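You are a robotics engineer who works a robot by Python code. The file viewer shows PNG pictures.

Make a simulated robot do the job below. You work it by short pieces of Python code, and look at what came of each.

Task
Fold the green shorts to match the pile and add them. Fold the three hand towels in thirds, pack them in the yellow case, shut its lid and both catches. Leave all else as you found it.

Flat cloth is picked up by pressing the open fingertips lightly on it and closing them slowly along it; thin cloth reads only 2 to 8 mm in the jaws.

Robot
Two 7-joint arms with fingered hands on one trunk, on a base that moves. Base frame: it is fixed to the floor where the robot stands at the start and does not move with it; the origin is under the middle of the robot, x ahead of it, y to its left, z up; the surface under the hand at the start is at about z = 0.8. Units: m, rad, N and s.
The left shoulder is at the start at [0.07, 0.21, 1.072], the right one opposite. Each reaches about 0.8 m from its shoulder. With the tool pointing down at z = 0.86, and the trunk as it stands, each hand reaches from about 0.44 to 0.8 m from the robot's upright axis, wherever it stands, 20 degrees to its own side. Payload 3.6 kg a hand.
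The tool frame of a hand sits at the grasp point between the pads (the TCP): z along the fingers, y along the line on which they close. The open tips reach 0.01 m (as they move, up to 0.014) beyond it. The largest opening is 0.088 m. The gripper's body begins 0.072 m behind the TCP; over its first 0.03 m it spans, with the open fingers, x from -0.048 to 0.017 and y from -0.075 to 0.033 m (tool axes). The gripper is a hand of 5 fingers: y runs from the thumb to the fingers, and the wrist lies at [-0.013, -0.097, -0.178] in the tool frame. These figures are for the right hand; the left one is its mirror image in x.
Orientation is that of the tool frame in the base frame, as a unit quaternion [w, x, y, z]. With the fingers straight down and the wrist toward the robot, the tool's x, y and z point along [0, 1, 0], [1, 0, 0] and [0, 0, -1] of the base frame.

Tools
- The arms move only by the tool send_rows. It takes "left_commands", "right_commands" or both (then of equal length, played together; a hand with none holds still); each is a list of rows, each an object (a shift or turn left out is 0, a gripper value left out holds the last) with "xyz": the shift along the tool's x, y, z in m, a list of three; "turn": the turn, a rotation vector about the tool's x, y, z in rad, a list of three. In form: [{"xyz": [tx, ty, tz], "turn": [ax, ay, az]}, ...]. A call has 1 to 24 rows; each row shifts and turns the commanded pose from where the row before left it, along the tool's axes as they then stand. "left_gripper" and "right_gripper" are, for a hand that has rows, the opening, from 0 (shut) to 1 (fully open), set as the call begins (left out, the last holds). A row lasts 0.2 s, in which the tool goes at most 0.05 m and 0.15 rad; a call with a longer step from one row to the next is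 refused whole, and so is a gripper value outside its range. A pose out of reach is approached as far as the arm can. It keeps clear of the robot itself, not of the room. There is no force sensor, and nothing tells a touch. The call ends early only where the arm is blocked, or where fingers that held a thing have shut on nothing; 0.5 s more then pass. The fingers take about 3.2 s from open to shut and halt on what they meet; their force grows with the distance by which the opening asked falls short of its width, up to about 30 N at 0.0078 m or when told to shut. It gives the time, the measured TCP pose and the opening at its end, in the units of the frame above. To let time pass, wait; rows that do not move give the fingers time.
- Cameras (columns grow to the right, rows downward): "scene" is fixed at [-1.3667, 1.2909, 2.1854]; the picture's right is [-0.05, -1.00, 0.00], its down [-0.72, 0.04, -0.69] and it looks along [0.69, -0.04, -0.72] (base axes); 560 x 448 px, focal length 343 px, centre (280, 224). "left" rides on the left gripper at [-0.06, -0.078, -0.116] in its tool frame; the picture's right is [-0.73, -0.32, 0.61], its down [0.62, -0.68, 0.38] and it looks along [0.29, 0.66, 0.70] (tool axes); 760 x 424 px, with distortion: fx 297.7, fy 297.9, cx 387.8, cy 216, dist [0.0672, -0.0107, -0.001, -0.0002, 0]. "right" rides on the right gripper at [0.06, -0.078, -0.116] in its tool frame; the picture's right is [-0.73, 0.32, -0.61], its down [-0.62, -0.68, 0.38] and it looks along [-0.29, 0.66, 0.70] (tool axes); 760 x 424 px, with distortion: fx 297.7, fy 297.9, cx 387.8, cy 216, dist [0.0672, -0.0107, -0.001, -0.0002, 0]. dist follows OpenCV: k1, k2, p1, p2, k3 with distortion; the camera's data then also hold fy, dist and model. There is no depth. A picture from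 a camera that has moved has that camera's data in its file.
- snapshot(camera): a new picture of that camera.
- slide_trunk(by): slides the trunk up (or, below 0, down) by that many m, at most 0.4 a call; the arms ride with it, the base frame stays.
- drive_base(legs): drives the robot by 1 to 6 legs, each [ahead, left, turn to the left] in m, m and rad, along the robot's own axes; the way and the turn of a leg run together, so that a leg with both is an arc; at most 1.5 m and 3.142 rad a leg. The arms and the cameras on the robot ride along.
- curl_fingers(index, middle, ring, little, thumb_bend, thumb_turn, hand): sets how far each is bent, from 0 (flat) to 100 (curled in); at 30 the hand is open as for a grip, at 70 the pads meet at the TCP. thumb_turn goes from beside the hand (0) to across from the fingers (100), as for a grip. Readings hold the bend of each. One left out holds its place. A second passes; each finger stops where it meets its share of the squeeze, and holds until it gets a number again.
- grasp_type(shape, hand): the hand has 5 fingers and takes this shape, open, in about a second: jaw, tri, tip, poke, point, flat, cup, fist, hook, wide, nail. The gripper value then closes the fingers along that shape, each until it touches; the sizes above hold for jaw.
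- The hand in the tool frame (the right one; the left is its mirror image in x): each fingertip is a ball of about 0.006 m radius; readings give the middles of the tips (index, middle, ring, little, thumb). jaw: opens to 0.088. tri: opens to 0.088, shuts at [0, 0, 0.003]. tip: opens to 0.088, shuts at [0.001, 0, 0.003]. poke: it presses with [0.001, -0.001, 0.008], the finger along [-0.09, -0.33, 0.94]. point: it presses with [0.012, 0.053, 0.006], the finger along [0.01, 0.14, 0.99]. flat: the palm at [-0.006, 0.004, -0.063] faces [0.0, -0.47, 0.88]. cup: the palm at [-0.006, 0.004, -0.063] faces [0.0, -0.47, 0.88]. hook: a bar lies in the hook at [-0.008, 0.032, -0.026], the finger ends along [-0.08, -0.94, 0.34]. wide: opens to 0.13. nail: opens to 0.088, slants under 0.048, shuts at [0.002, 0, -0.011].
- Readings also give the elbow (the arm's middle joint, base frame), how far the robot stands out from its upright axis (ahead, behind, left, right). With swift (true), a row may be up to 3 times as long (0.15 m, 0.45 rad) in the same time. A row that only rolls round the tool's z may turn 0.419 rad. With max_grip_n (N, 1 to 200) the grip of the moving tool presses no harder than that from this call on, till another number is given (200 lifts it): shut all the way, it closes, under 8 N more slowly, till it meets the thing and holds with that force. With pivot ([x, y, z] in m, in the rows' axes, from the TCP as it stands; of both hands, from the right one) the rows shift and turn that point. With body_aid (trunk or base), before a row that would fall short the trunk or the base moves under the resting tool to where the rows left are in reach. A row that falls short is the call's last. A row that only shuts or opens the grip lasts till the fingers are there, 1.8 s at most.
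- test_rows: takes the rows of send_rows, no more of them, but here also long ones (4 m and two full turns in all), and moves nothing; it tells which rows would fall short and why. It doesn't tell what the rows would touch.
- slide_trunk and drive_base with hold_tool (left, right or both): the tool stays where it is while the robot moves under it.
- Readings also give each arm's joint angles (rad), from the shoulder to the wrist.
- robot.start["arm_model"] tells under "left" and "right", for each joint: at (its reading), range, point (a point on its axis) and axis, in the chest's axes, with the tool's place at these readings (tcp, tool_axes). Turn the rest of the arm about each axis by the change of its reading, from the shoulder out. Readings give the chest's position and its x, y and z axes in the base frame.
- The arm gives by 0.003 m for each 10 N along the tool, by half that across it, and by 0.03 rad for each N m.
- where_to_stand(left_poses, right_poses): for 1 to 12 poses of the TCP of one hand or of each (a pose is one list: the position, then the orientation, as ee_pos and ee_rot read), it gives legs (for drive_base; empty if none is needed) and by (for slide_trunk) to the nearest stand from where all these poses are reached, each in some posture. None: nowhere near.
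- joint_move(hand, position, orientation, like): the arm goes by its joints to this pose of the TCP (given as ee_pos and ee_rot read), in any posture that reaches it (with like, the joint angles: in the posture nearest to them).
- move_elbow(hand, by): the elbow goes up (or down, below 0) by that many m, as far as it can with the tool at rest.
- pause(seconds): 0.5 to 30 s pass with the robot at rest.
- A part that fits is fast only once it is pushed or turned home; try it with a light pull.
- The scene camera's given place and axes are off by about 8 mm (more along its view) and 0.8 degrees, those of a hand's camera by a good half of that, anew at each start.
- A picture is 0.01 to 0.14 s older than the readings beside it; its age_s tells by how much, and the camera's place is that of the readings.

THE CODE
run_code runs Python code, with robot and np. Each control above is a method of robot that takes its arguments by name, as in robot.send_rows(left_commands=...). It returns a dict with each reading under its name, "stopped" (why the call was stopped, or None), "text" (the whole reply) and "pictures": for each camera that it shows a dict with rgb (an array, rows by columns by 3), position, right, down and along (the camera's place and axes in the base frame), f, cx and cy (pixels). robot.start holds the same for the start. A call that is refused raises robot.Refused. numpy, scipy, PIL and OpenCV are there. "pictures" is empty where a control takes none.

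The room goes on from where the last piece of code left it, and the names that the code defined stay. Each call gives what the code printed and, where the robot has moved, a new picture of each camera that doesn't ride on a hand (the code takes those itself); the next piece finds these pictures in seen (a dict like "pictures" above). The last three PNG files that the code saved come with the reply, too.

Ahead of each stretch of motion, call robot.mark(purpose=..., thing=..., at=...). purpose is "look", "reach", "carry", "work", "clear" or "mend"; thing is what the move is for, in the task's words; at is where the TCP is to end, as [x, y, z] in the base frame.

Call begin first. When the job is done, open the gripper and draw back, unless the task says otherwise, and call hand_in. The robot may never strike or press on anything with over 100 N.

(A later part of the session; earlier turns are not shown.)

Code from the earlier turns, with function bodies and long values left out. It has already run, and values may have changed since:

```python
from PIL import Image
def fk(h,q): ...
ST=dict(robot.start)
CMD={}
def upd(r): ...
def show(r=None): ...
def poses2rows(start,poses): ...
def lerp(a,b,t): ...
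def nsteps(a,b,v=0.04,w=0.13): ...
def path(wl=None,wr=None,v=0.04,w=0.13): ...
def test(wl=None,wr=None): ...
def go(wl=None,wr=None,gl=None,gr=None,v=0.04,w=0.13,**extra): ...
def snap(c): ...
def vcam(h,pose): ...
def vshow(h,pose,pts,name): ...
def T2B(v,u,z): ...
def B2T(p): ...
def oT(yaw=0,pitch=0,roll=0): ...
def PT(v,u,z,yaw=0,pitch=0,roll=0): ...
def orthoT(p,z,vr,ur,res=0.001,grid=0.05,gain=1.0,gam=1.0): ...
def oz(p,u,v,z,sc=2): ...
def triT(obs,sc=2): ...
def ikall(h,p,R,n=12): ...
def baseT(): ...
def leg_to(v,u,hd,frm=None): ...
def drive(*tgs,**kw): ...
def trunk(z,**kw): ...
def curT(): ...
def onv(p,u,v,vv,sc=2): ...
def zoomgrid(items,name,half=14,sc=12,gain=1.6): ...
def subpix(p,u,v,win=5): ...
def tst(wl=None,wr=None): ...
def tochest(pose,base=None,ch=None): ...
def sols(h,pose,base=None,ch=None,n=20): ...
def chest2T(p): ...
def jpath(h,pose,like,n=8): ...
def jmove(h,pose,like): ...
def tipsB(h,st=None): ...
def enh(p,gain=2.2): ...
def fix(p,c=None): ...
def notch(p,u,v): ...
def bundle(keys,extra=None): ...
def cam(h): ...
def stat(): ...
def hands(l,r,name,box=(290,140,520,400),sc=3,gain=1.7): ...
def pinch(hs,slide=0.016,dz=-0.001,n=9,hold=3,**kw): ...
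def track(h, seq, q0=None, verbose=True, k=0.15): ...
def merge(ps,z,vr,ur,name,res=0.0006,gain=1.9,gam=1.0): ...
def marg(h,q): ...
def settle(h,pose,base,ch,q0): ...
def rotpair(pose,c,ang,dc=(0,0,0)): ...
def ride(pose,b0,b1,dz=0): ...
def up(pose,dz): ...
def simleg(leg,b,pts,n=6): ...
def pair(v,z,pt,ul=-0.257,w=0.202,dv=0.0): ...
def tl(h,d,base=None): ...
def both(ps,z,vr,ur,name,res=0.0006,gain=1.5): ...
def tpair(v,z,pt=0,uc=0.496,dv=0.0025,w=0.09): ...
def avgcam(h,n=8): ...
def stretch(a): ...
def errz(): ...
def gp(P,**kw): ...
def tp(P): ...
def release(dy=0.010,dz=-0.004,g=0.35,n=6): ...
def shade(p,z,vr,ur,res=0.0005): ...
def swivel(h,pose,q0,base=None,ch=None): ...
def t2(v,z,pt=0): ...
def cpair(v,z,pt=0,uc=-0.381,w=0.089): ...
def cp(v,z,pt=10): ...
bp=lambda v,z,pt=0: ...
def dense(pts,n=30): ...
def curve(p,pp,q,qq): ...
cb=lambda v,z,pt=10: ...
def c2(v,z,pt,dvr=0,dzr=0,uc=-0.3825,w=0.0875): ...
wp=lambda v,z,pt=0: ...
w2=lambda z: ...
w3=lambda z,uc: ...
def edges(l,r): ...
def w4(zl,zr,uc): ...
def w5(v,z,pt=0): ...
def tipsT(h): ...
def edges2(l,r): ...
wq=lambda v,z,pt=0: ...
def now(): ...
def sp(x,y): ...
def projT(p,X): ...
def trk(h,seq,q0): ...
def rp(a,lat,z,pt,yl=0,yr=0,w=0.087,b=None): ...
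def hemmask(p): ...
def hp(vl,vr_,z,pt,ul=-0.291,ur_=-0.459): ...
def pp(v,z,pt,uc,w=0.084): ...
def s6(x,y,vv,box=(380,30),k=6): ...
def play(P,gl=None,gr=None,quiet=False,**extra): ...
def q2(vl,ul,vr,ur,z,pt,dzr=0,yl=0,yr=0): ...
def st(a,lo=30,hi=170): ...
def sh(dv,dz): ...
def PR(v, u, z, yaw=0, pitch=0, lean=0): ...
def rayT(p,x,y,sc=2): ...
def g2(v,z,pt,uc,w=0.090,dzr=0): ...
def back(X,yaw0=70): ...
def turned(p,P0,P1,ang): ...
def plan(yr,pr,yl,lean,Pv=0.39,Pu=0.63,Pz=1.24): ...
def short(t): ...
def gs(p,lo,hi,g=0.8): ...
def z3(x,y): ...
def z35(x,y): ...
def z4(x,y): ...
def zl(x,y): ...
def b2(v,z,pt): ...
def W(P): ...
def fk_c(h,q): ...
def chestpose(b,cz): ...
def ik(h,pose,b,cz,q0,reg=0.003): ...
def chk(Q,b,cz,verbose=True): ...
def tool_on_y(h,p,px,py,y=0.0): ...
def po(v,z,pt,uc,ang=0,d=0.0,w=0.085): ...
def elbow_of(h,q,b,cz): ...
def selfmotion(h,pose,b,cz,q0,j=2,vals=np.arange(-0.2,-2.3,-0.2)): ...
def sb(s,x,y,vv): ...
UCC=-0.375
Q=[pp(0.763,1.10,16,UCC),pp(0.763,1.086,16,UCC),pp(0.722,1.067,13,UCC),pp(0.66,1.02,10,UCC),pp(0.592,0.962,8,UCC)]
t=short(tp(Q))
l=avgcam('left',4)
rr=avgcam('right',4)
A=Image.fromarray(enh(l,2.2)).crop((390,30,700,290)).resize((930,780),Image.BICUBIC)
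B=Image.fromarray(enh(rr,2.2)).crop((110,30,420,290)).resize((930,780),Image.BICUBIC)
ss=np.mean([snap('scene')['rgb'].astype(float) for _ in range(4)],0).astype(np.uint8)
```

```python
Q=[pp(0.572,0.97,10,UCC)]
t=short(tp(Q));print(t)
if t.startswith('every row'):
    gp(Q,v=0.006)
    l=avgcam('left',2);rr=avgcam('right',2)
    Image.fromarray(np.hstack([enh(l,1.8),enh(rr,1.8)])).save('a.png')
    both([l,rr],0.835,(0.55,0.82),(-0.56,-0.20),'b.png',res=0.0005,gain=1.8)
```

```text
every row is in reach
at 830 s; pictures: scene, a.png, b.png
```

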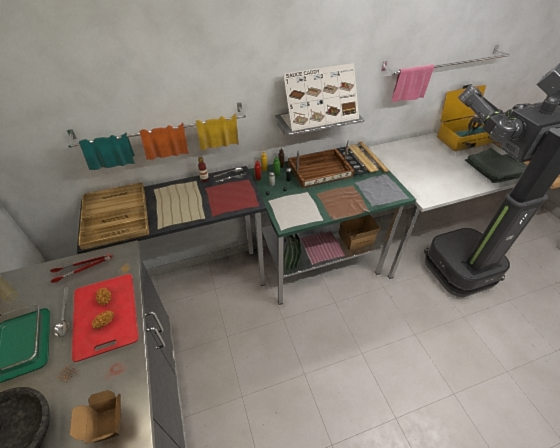

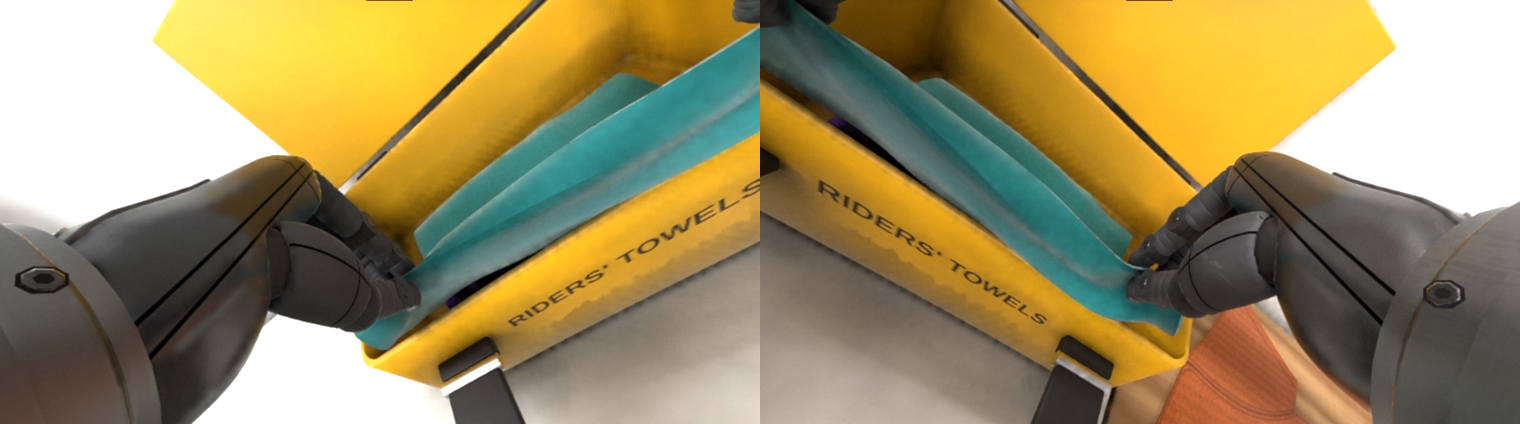

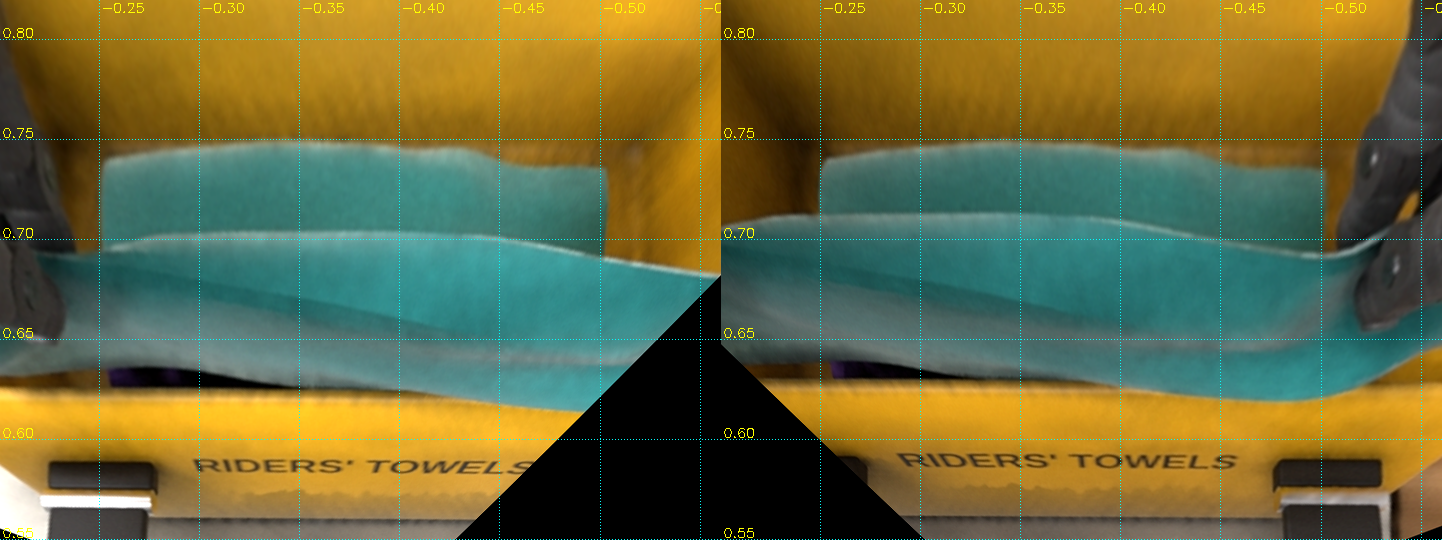

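```python
Q=[pp(0.594,0.951,8,UCC),pp(0.625,0.947,7,UCC),pp(0.678,0.92,5,UCC),pp(0.71,0.887,3,UCC),pp(0.724,0.863,3,UCC)]
t=short(tp(Q));print(t)
if t.startswith('every row'):
    gp(Q,v=[0.008,0.012,0.015,0.014,0.01])
    stat()
    l=cam('left');rr=cam('right')
    Image.fromarray(np.hstack([enh(l,1.6),enh(rr,1.6)])).save('a.png')
    both([l,rr],0.845,(0.55,0.82),(-0.56,-0.20),'b.png',res=0.0005,gain=1.8)
```

```text
every row is in reach
left [ 0.7245 -0.2897  0.8623] err [ 0.0005  0.0013 -0.0007] rot [ 0.     0.004 -0.002] op 0.0 tips [[-0.0042, 0.0041, 0.0042], [0.0103, 0.0059, 0.0036], [-0.0001, -0.0093, 0.0025]]
right [ 0.7242 -0.4584  0.8628] err [ 0.0002  0.0006 -0.0002] rot [-0.001  0.005  0.002] op 0.0 tips [[0.0061, 0.0021, 0.0039], [-0.0097, 0.0031, 0.0042], [-0.0004, -0.0101, 0.0042]]
at 834 s; pictures: scene, a.png, b.png
```

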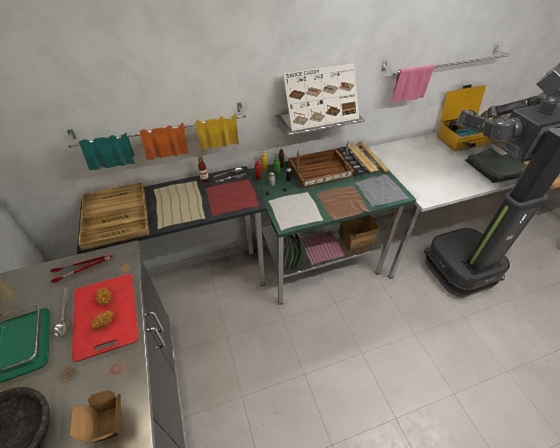

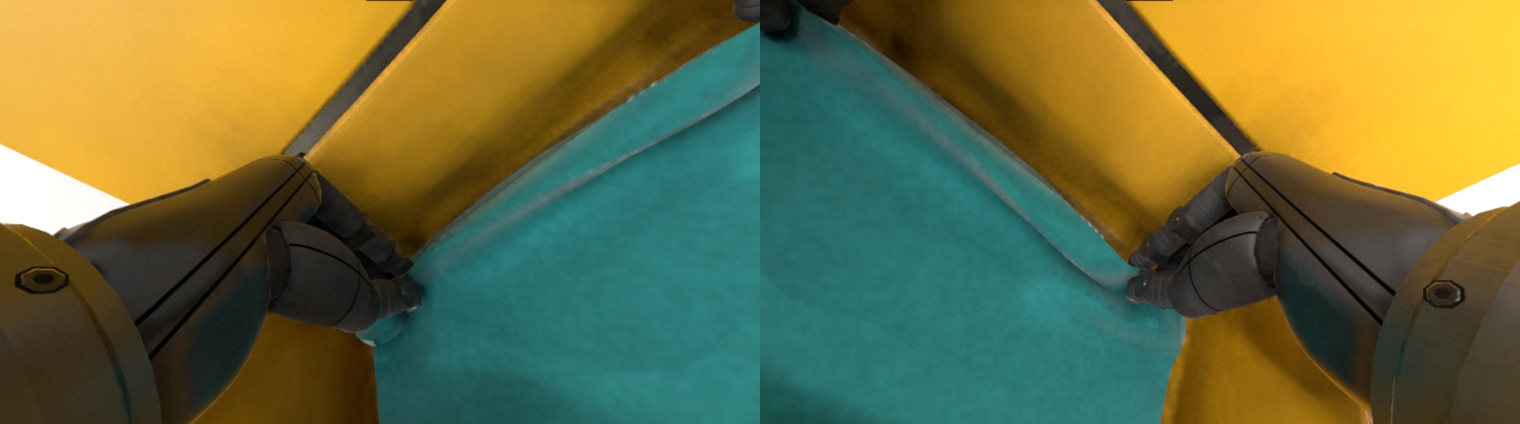

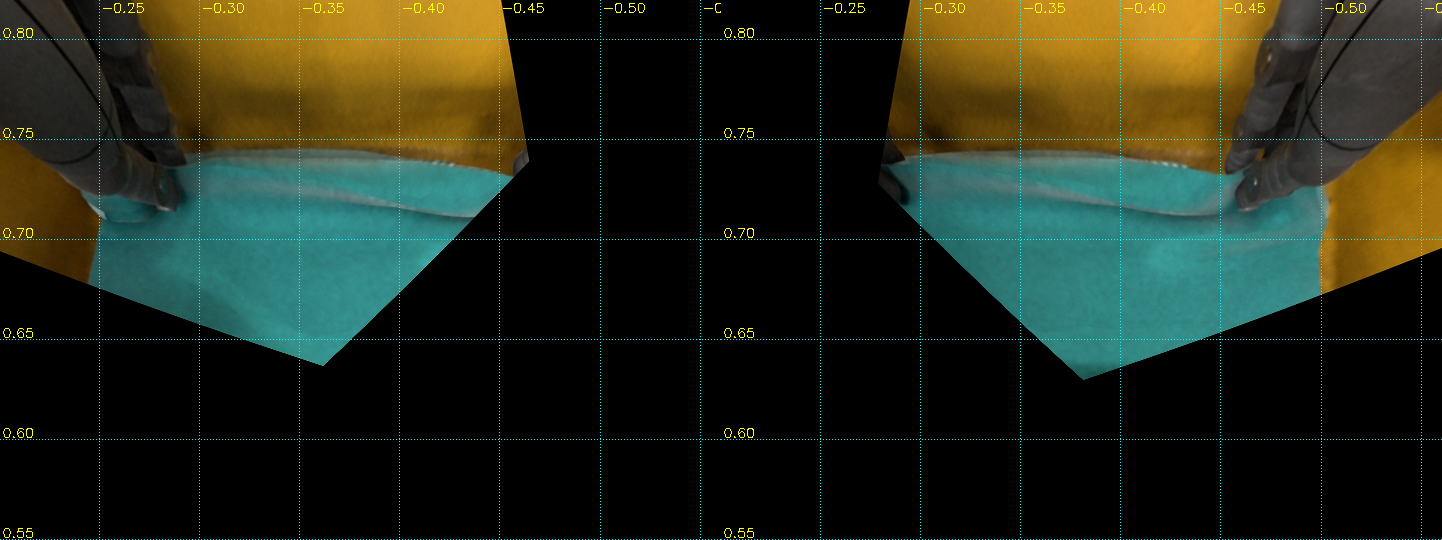

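```python
robot.mark(purpose='clear',thing='teal hand towel',at=[float(x) for x in pp(0.64,1.01,4,UCC)[0][0]])
Q0=[pp(0.728,0.867,4,UCC)]
Q=[pp(0.728,0.905,5,UCC),pp(0.645,1.01,6,UCC)]
t=short(tp(Q0+Q));print(t)
if t.startswith('every row'):
    gp(Q0,v=0.0009,gl=0.3,gr=0.3)
    l0=cam('left');r0=cam('right')
    gp(Q,v=[0.015,0.03])
    l=avgcam('left',2);rr=avgcam('right',2)
    Image.fromarray(np.vstack([np.hstack([enh(l0,1.6),enh(r0,1.6)]),np.hstack([enh(l,1.6),enh(rr,1.6)])])).save('a.png')
    both([l,rr],0.845,(0.55,0.82),(-0.56,-0.20),'b.png',res=0.0005,gain=1.8)
print(np.round(ST['left_joint angles'],2),np.round(ST['right_joint angles'],2))
```

```text
every row is in reach
[ 1.59  0.11 -1.78  1.59  0.82 -1.35  1.65] [ 1.78  1.05 -2.03  2.    0.8  -0.92  1.3 ]
at 839 s; pictures: scene, a.png, b.png
```

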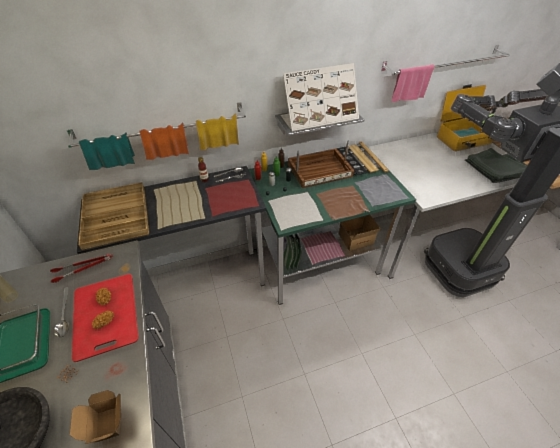

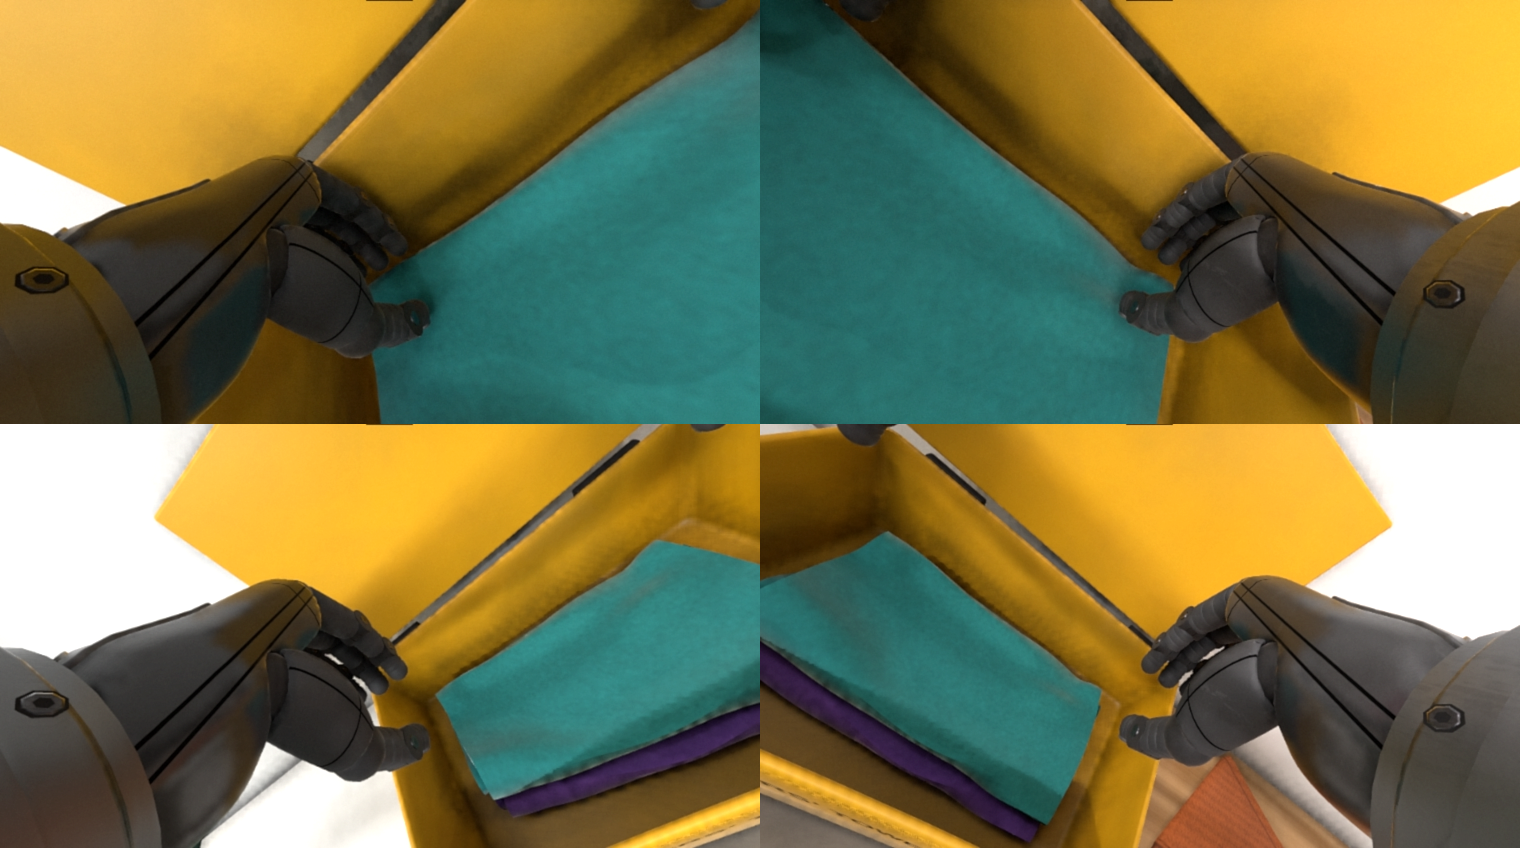

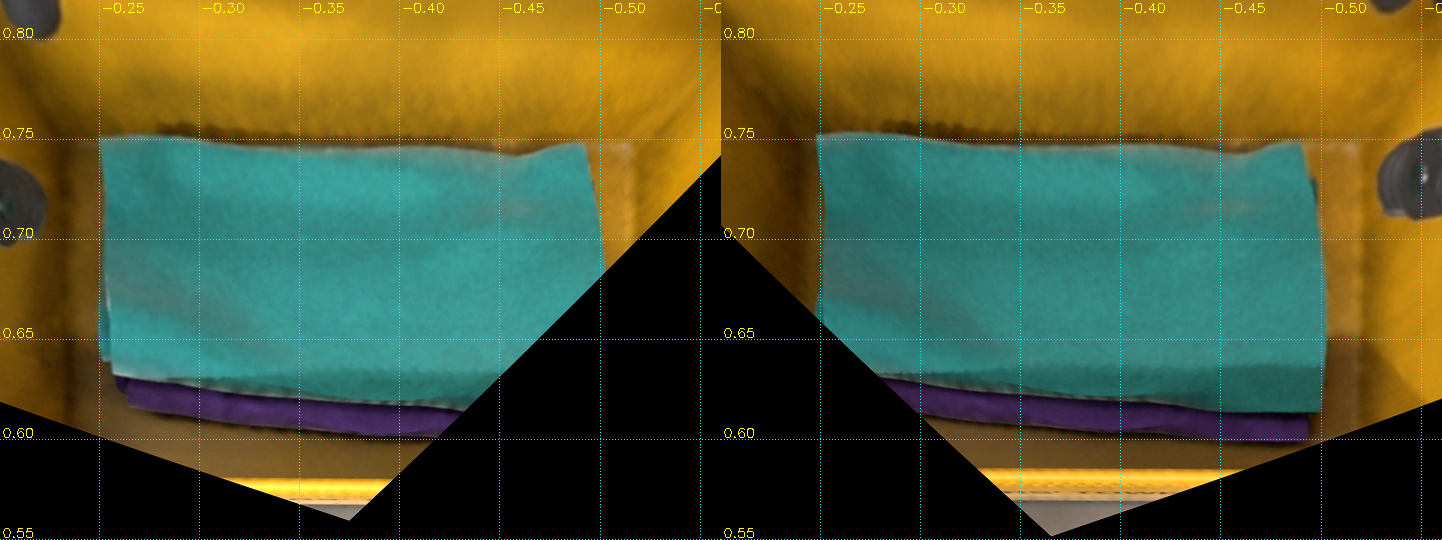

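```python
robot.mark(purpose='reach',thing='pink hand towel, its front hem',at=[float(x) for x in pp(0.72,1.209,120,0.1625)[0][0]])
drive((0.09,-0.003,0))
P=[rp(0.635,-0.04,1.0,25,w=0.086),rp(0.635,0.02,1.05,55,w=0.086),rp(0.62,0.07,1.12,95,w=0.086),rp(0.56,0.1625-baseT()[1],1.18,115,w=0.085)]
t=short(tp(P));print(t)
t2=short(tp(P+[pp(0.72,1.185,120,0.1625,0.0845),pp(0.728,1.209,120,0.1625,0.0845),pp(0.69,1.235,115,0.1625,0.085),pp(0.665,1.30,105,0.1625,0.085)]));print(t2)
```

```text
legs [[ 0.001  0.211 -0.001]] now [ 0.0908 -0.0012 -0.0874] None
every row is in reach
every row is in reach
at 842 s; pictures: scene
```

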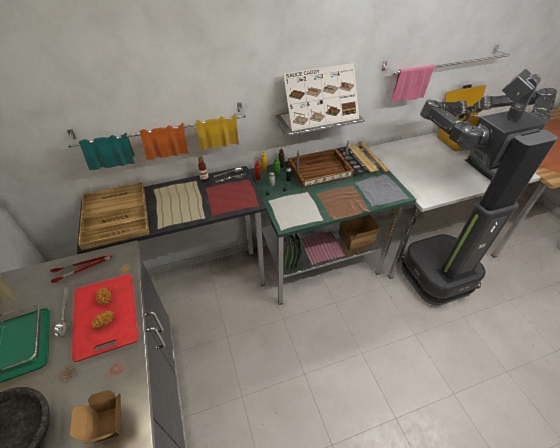

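```python
r=gp(P,v=0.03,w=0.13,gl=0.45,gr=0.45)
stat()
print(np.round(ST['left_joint angles'],2),np.round(ST['right_joint angles'],2))
l=avgcam('left',2);rr=avgcam('right',2)
Image.fromarray(np.hstack([enh(l,1.3),enh(rr,1.3)])).save('a.png')
both([l,rr],1.181,(0.62,0.84),(-0.02,0.34),'b.png',res=0.0005,gain=1.5)
```

```text
left [0.6511 0.2481 1.179 ] err [ 0.0003  0.0006 -0.001 ] rot [-0.     0.001  0.001] op 0.0387 tips [[-0.0056, 0.0257, 0.0042], [0.009, 0.0252, 0.0047], [-0.0002, -0.0269, 0.0018]]
right [0.651  0.0785 1.1789] err [ 0.0002  0.001  -0.0011] rot [-0.002  0.002  0.001] op 0.0394 tips [[0.0055, 0.0264, 0.003], [-0.0092, 0.0256, 0.0027], [-0.0003, -0.0261, 0.0027]]
[ 0.7   0.92 -1.14  1.74 -1.78 -1.41  2.38] [ 0.74  0.01 -1.16  1.31 -2.03 -1.3   1.97]
at 848 s; pictures: scene, a.png, b.png
```

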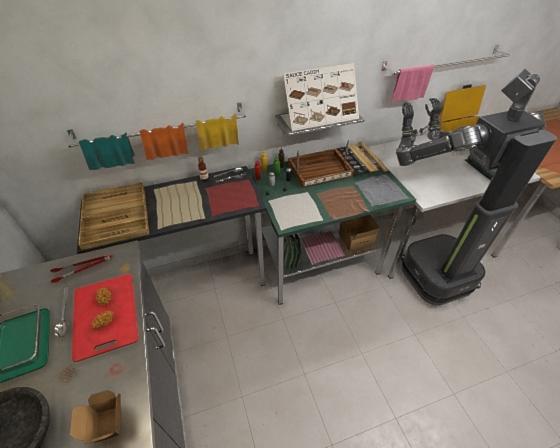

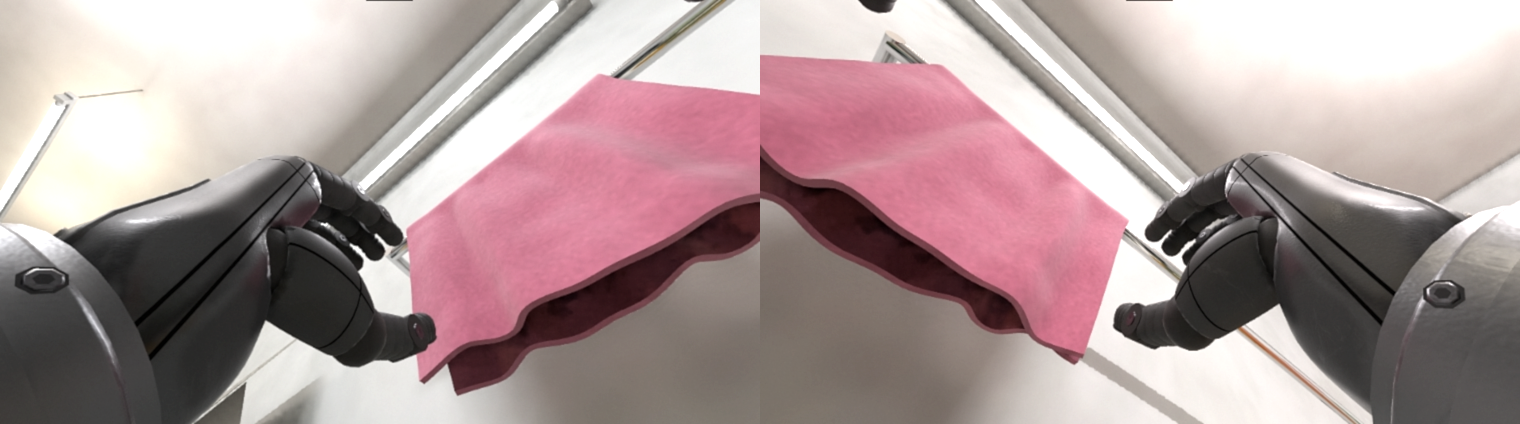

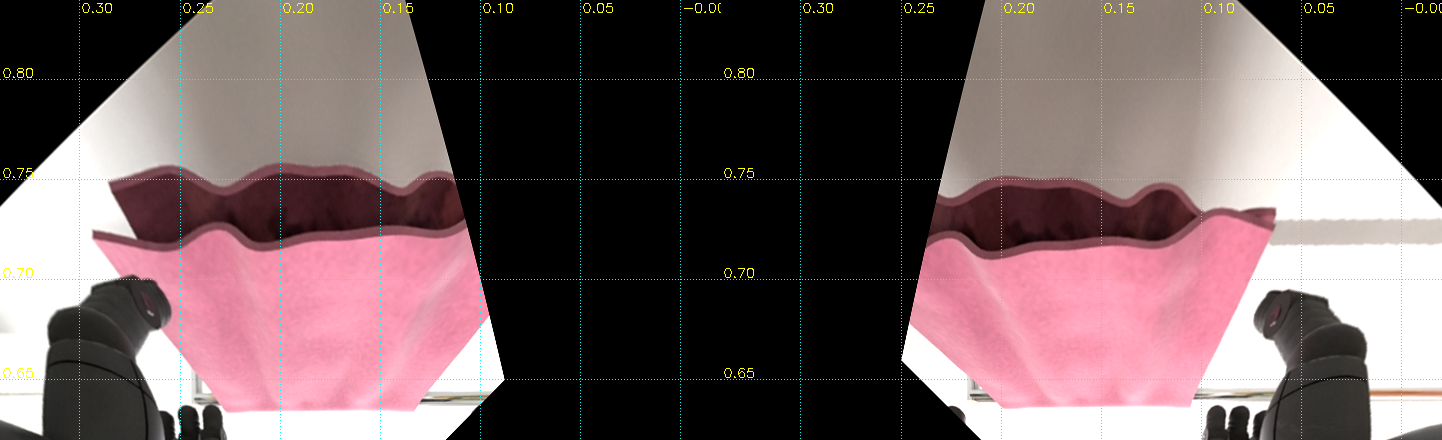

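```python
A=(PT(0.675,0.292,1.184,0,120),PT(0.69,0.122,1.184,0,120))
B=(PT(0.68,0.292,1.184,0,120),PT(0.719,0.122,1.185,0,120))
Cc=(PT(0.68,0.292,1.184,0,120),PT(0.719,0.122,1.209,0,120))
Dd=(PT(0.72,0.2625,1.185,0,120),PT(0.716,0.0925,1.209,0,120))
Ee=(PT(0.721,0.2625,1.21,0,120),PT(0.716,0.0925,1.209,0,120))
t=short(tp([A,B,Cc,Dd,Ee]));print(t)
if t.startswith('every row'):
    gp([A,B],v=[0.02,0.012])
    go(None,[Cc[1]],v=0.006,gr=0.24,quiet=True)
    r0=cam('right')
    gp([Dd],v=0.008)
    stat()
    l=cam('left');rr=cam('right')
    Image.fromarray(np.hstack([enh(l,1.4),enh(rr,1.4)])).save('a.png')
    both([l,rr],1.181,(0.62,0.84),(-0.02,0.34),'b.png',res=0.0005,gain=1.5)
```

```text
right hand would fall short: row 2 (row 2: the arm would meet the robot's body; short by 0.018 m and 0.0 rad; another posture of the arm reaches the last pose; )
at 848 s; pictures: scene
```

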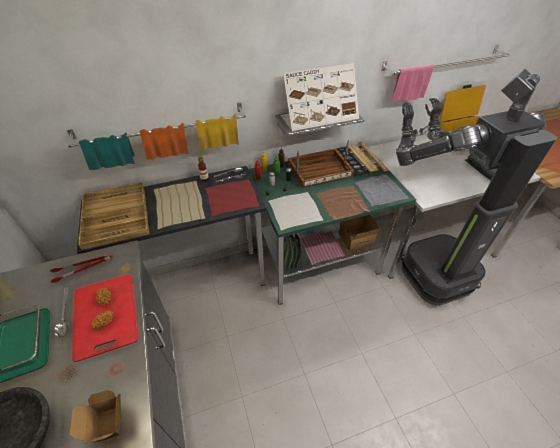

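```python
print(np.round(B2T(np.array(ST['right_elbow'])),3))
selfmotion('right',CMD['right'],baseT(),1.237,ST['right_joint angles'],vals=[-1.0,-1.16,-1.3,-1.45,-1.6,-1.8])
print('--');selfmotion('right',B[1],baseT(),1.237,ST['right_joint angles'],vals=[-1.0,-1.16,-1.3,-1.45,-1.6,-1.8])
for yaw in(6,12):
    B2=(B[0],PT(0.719,0.122,1.185,yaw,120));A2=(A[0],PT(0.69,0.122,1.184,yaw,120))
    print(yaw,short(tp([A2,B2])))
```

```text
[ 0.378 -0.187  1.021]
[ 0.65 -0.06 -1.    1.28 -2.2  -1.19  2.05] [ 0.356 -0.169  1.004]
[ 0.75 -0.01 -1.16  1.28 -2.02 -1.29  1.98] [ 0.377 -0.184  1.022]
[ 0.85  0.03 -1.3   1.28 -1.87 -1.39  1.94] [ 0.394 -0.193  1.04 ]
[ 0.95  0.05 -1.45  1.28 -1.73 -1.5   1.92] [ 0.411 -0.199  1.061]
[ 1.05  0.05 -1.6   1.28 -1.59 -1.61  1.91] [ 0.426 -0.2    1.085]
[ 1.19  0.03 -1.8   1.28 -1.4  -1.75  1.92] [ 0.442 -0.195  1.118]
--
[ 1.05 -0.49 -1.    0.19 -2.21 -1.56  2.49] [ 0.391 -0.048  1.122]
[ 1.06 -0.48 -1.16  0.19 -2.04 -1.57  2.49] [ 0.391 -0.048  1.122]
[ 1.08 -0.48 -1.3   0.19 -1.89 -1.59  2.48] [ 0.391 -0.048  1.122]
[ 1.1  -0.47 -1.45  0.19 -1.74 -1.6   2.48] [ 0.391 -0.048  1.122]
[ 1.11 -0.47 -1.6   0.19 -1.58 -1.62  2.47] [ 0.391 -0.048  1.122]
[ 1.13 -0.48 -1.8   0.19 -1.37 -1.64  2.48] [ 0.391 -0.048  1.122]
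6 every row is in reach
12 every row is in reach
at 848 s; pictures: scene
```

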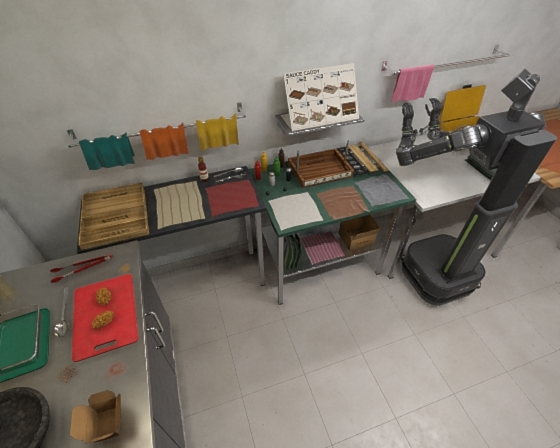

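```python
A=(PT(0.675,0.292,1.184,0,120),PT(0.685,0.112,1.184,14,120))
B=(PT(0.68,0.292,1.184,0,120),PT(0.719,0.118,1.185,14,120))
Cc=(PT(0.68,0.292,1.184,0,120),PT(0.719,0.118,1.209,14,120))
Dd=(PT(0.72,0.2625,1.185,0,120),PT(0.716,0.092,1.209,6,120))
Ee=(PT(0.721,0.2625,1.21,0,120),PT(0.716,0.092,1.209,6,120))
chk([A,B,Cc,Dd,Ee],baseT(),1.237)
t=short(tp([A,B,Cc,Dd,Ee]));print(t)
if t.startswith('every row'):
    gp([A,B],v=[0.02,0.012])
    stat();print(tipsT('right'))
    l=cam('left');rr=cam('right')
    Image.fromarray(np.hstack([enh(l,1.4),enh(rr,1.4)])).save('a.png')
    both([l,rr],1.181,(0.62,0.84),(-0.02,0.34),'b.png',res=0.0005,gain=1.5)
print(np.round(ST['left_joint angles'],2),np.round(ST['right_joint angles'],2))
```

```text
left 0(e1.49,w-1.39) 0(e1.47,w-1.39) 0(e1.47,w-1.39) 0(e1.29,w-1.36) 0(e1.35,w-1.31)
  right 0(e0.91,w-1.37) 0(e0.56,w-1.39) 0(e0.69,w-1.32) 0(e0.83,w-1.29) 0(e0.83,w-1.29)
every row is in reach
left [0.6803 0.292  1.1831] err [ 0.0003  0.     -0.0009] rot [-0.001 -0.002 -0.001] op 0.0387 tips [[-0.0056, 0.0257, 0.0042], [0.009, 0.0252, 0.0047], [-0.0002, -0.0269, 0.0018]]
right [0.7195 0.1184 1.184 ] err [ 0.0005  0.0004 -0.001 ] rot [0.    0.001 0.003] op 0.0394 tips [[0.0055, 0.0264, 0.003], [-0.0092, 0.0256, 0.0027], [-0.0003, -0.0261, 0.0027]]
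[[0.70790325 0.12112724 1.2023731 ]
 [0.7116327  0.10690897 1.20150593]
 [0.71297641 0.09291367 1.20095273]
 [0.70684778 0.07776128 1.1974406 ]
 [0.73450027 0.12192969 1.15674488]]
[ 0.59  0.8  -0.82  1.5  -2.   -1.32  2.65] [ 0.96 -0.23 -1.16  0.65 -2.13 -1.41  2.56]
at 850 s; pictures: scene, a.png, b.png
```

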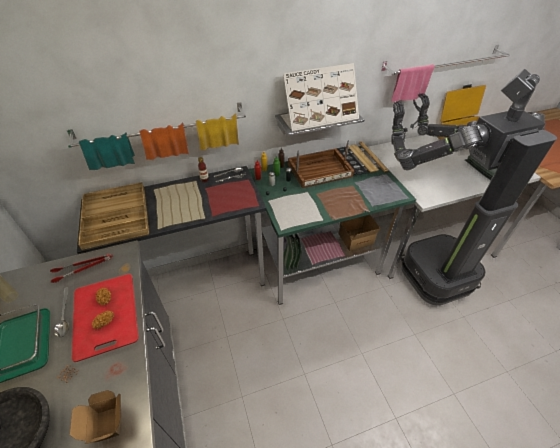

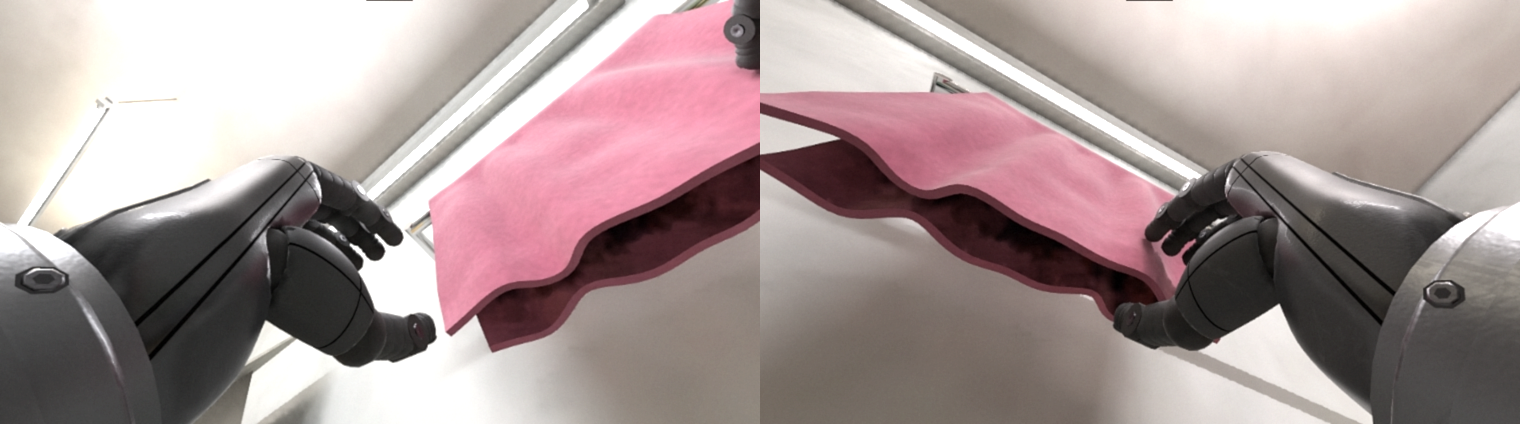

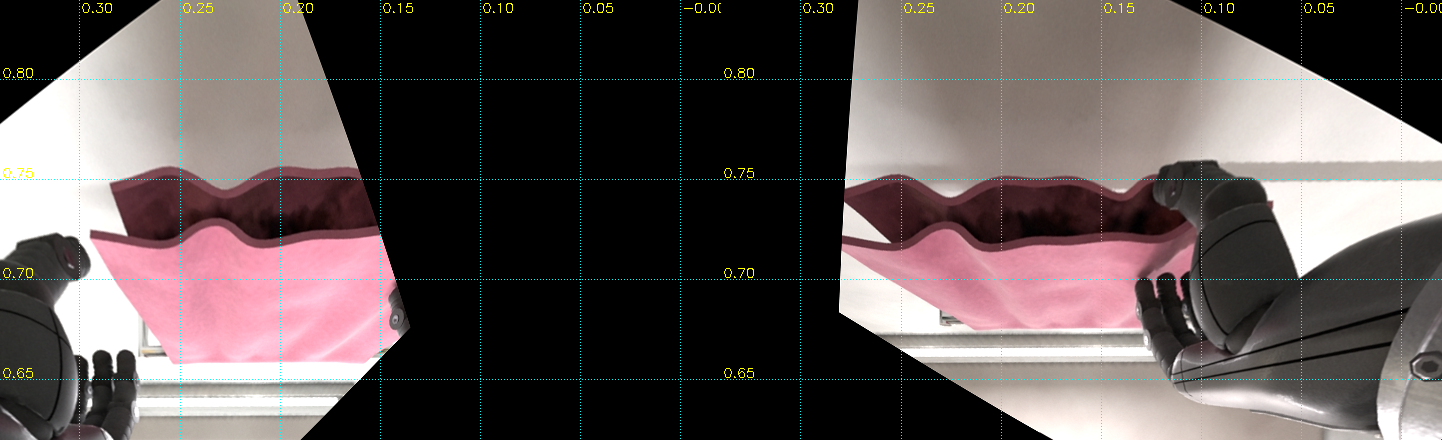

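```python
Cc=(Cc[0],PT(0.72,0.118,1.209,14,120))
go(None,[Cc[1]],v=0.006,gr=0.24,quiet=True)
gp([Dd],v=0.008)
stat()
l=cam('left');rr=cam('right')
Image.fromarray(np.hstack([enh(l,1.4),enh(rr,1.4)])).save('a.png')
both([l,rr],1.181,(0.62,0.84),(-0.02,0.34),'b.png',res=0.0005,gain=1.5)
```

```text
STOP stopped in row 5 (right hand): the held thing left the tool; the commanded pose is now the measured one [('stopped in row 5 (right hand)', 'the held thing left the tool; the commanded pose is now the measured one')]
left [0.7202 0.2625 1.1854] err [ 0.0002 -0.      0.0004] rot [-0.002 -0.002  0.   ] op 0.0387 tips [[-0.0056, 0.0257, 0.0042], [0.009, 0.0252, 0.0047], [-0.0002, -0.0269, 0.0018]]
right [0.716  0.0916 1.2087] err [ 0.     -0.0004 -0.0003] rot [-0.001  0.001  0.001] op 0.0218 tips [[0.005, 0.0169, 0.0032], [-0.0093, 0.0174, 0.0033], [0.0008, -0.0165, 0.0015]]
at 854 s; pictures: scene, a.png, b.png
```

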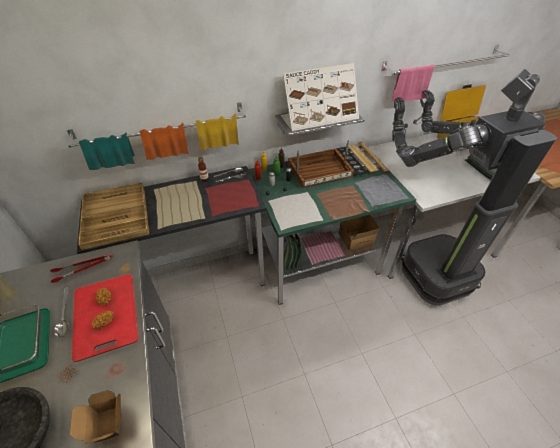

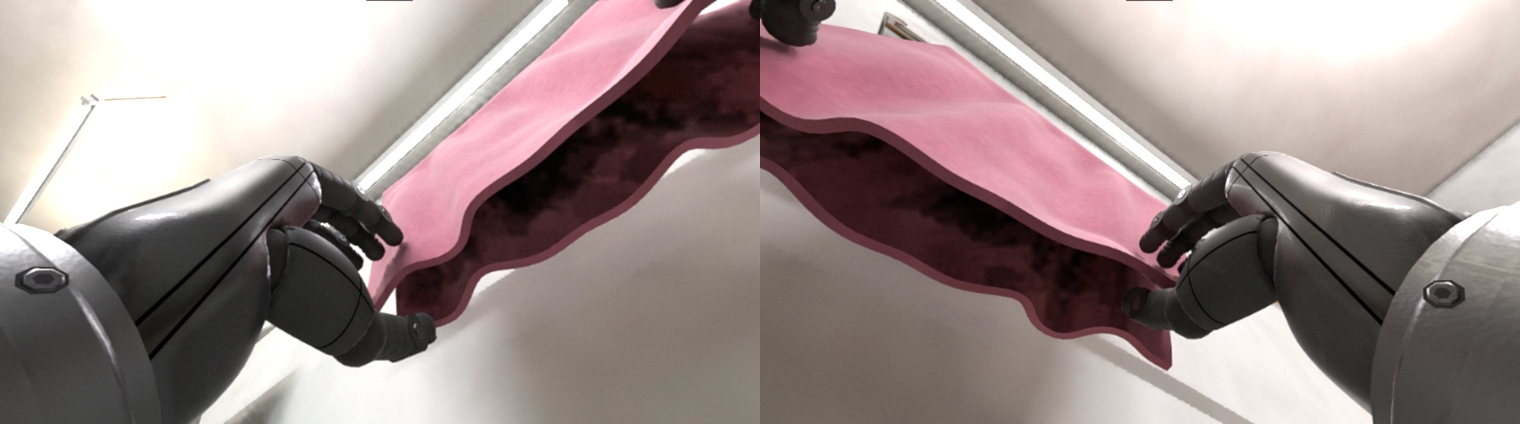

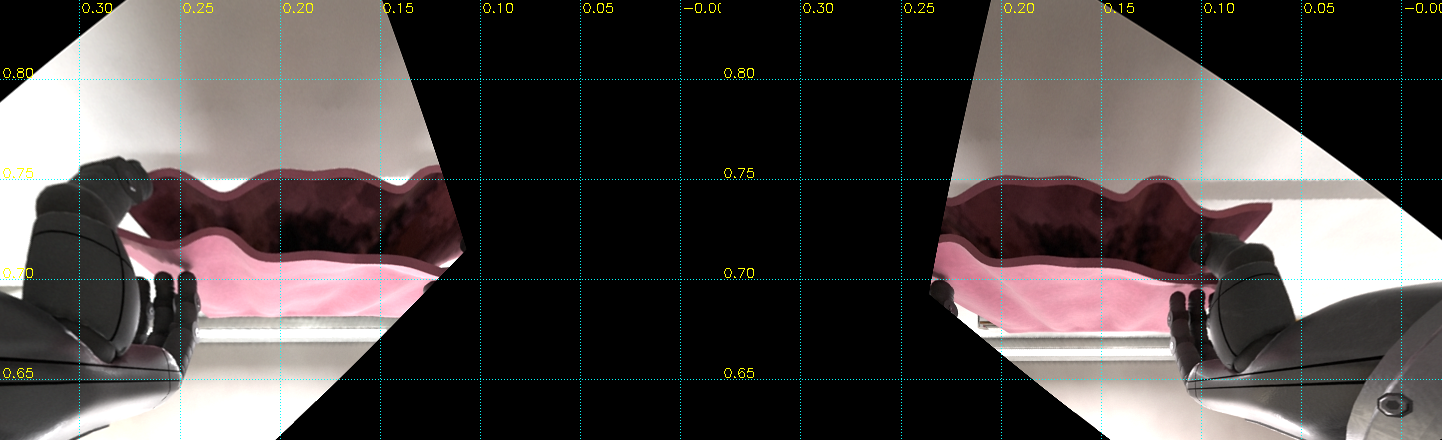

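```python
robot.mark(purpose='work',thing='pink hand towel, pinch its front hem',at=[float(x) for x in Ee[0][0]])
go([PT(0.724,0.2625,1.211,0,120)],None,v=0.006,gl=0.24,quiet=True)
l=cam('left');rr=cam('right')
Image.fromarray(np.hstack([enh(l,1.4),enh(rr,1.4)])).save('a.png')
hands(l,rr,'b.png',gain=1.6)
```

```text
at 857 s; pictures: scene, a.png, b.png
```

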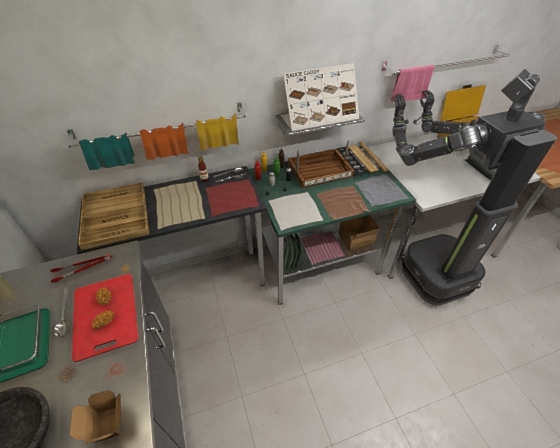

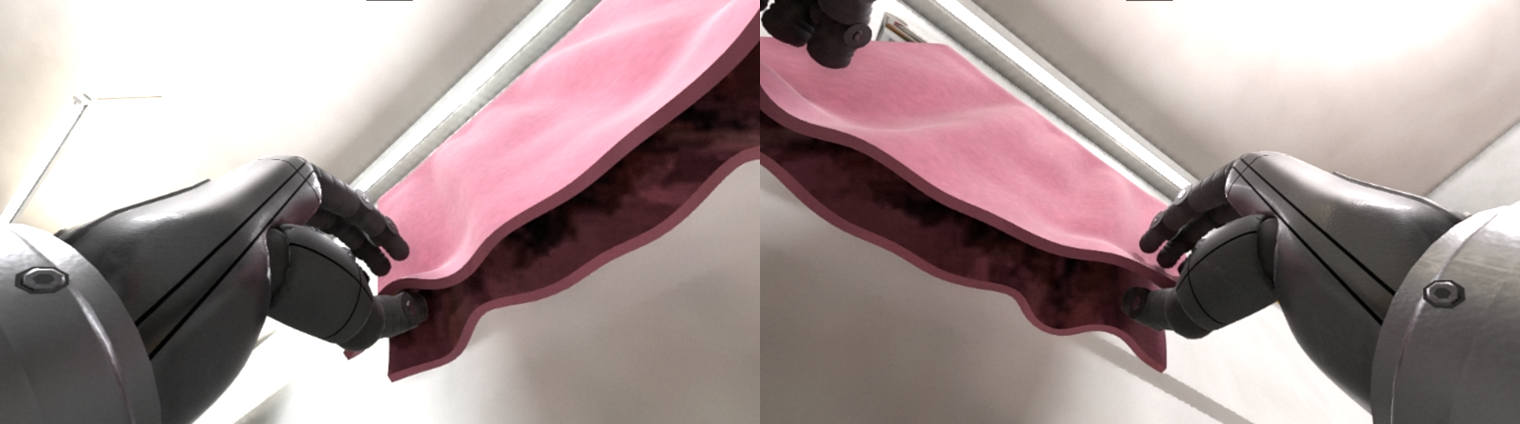

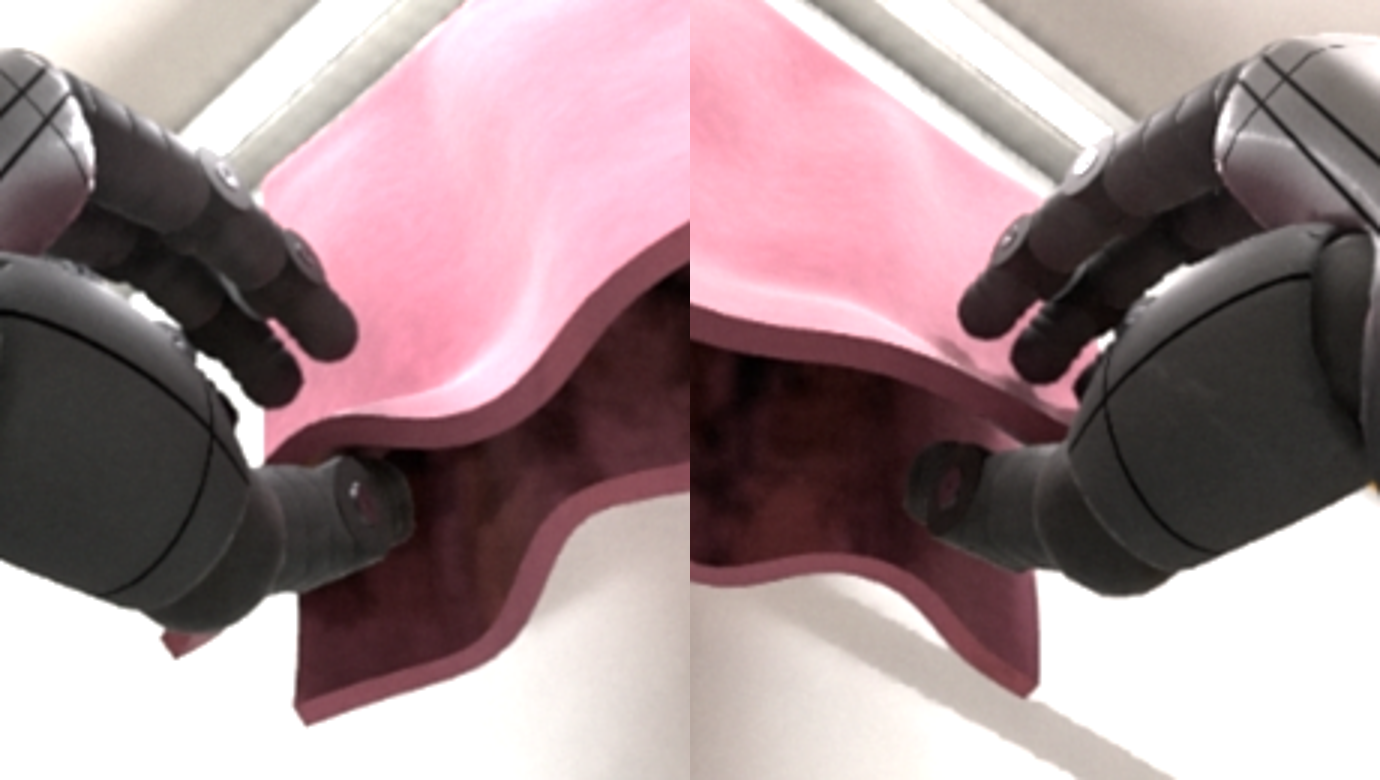

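```python
print(tool_on_y('left',l,398,293,y=-0.013),tool_on_y('right',rr,412,282,y=-0.013))
go([PT(0.731,0.272,1.209,0,120),PT(0.733,0.2615,1.209,0,120)],None,v=0.006,quiet=True)
l=cam('left');rr=cam('right')
Image.fromarray(np.hstack([enh(l,1.4),enh(rr,1.4)])).save('a.png')
hands(l,rr,'b.png',gain=1.6)
```

```text
[-0.0016 -0.013  -0.0098] [ 0.0013 -0.013  -0.0248]
at 858 s; pictures: scene, a.png, b.png
```

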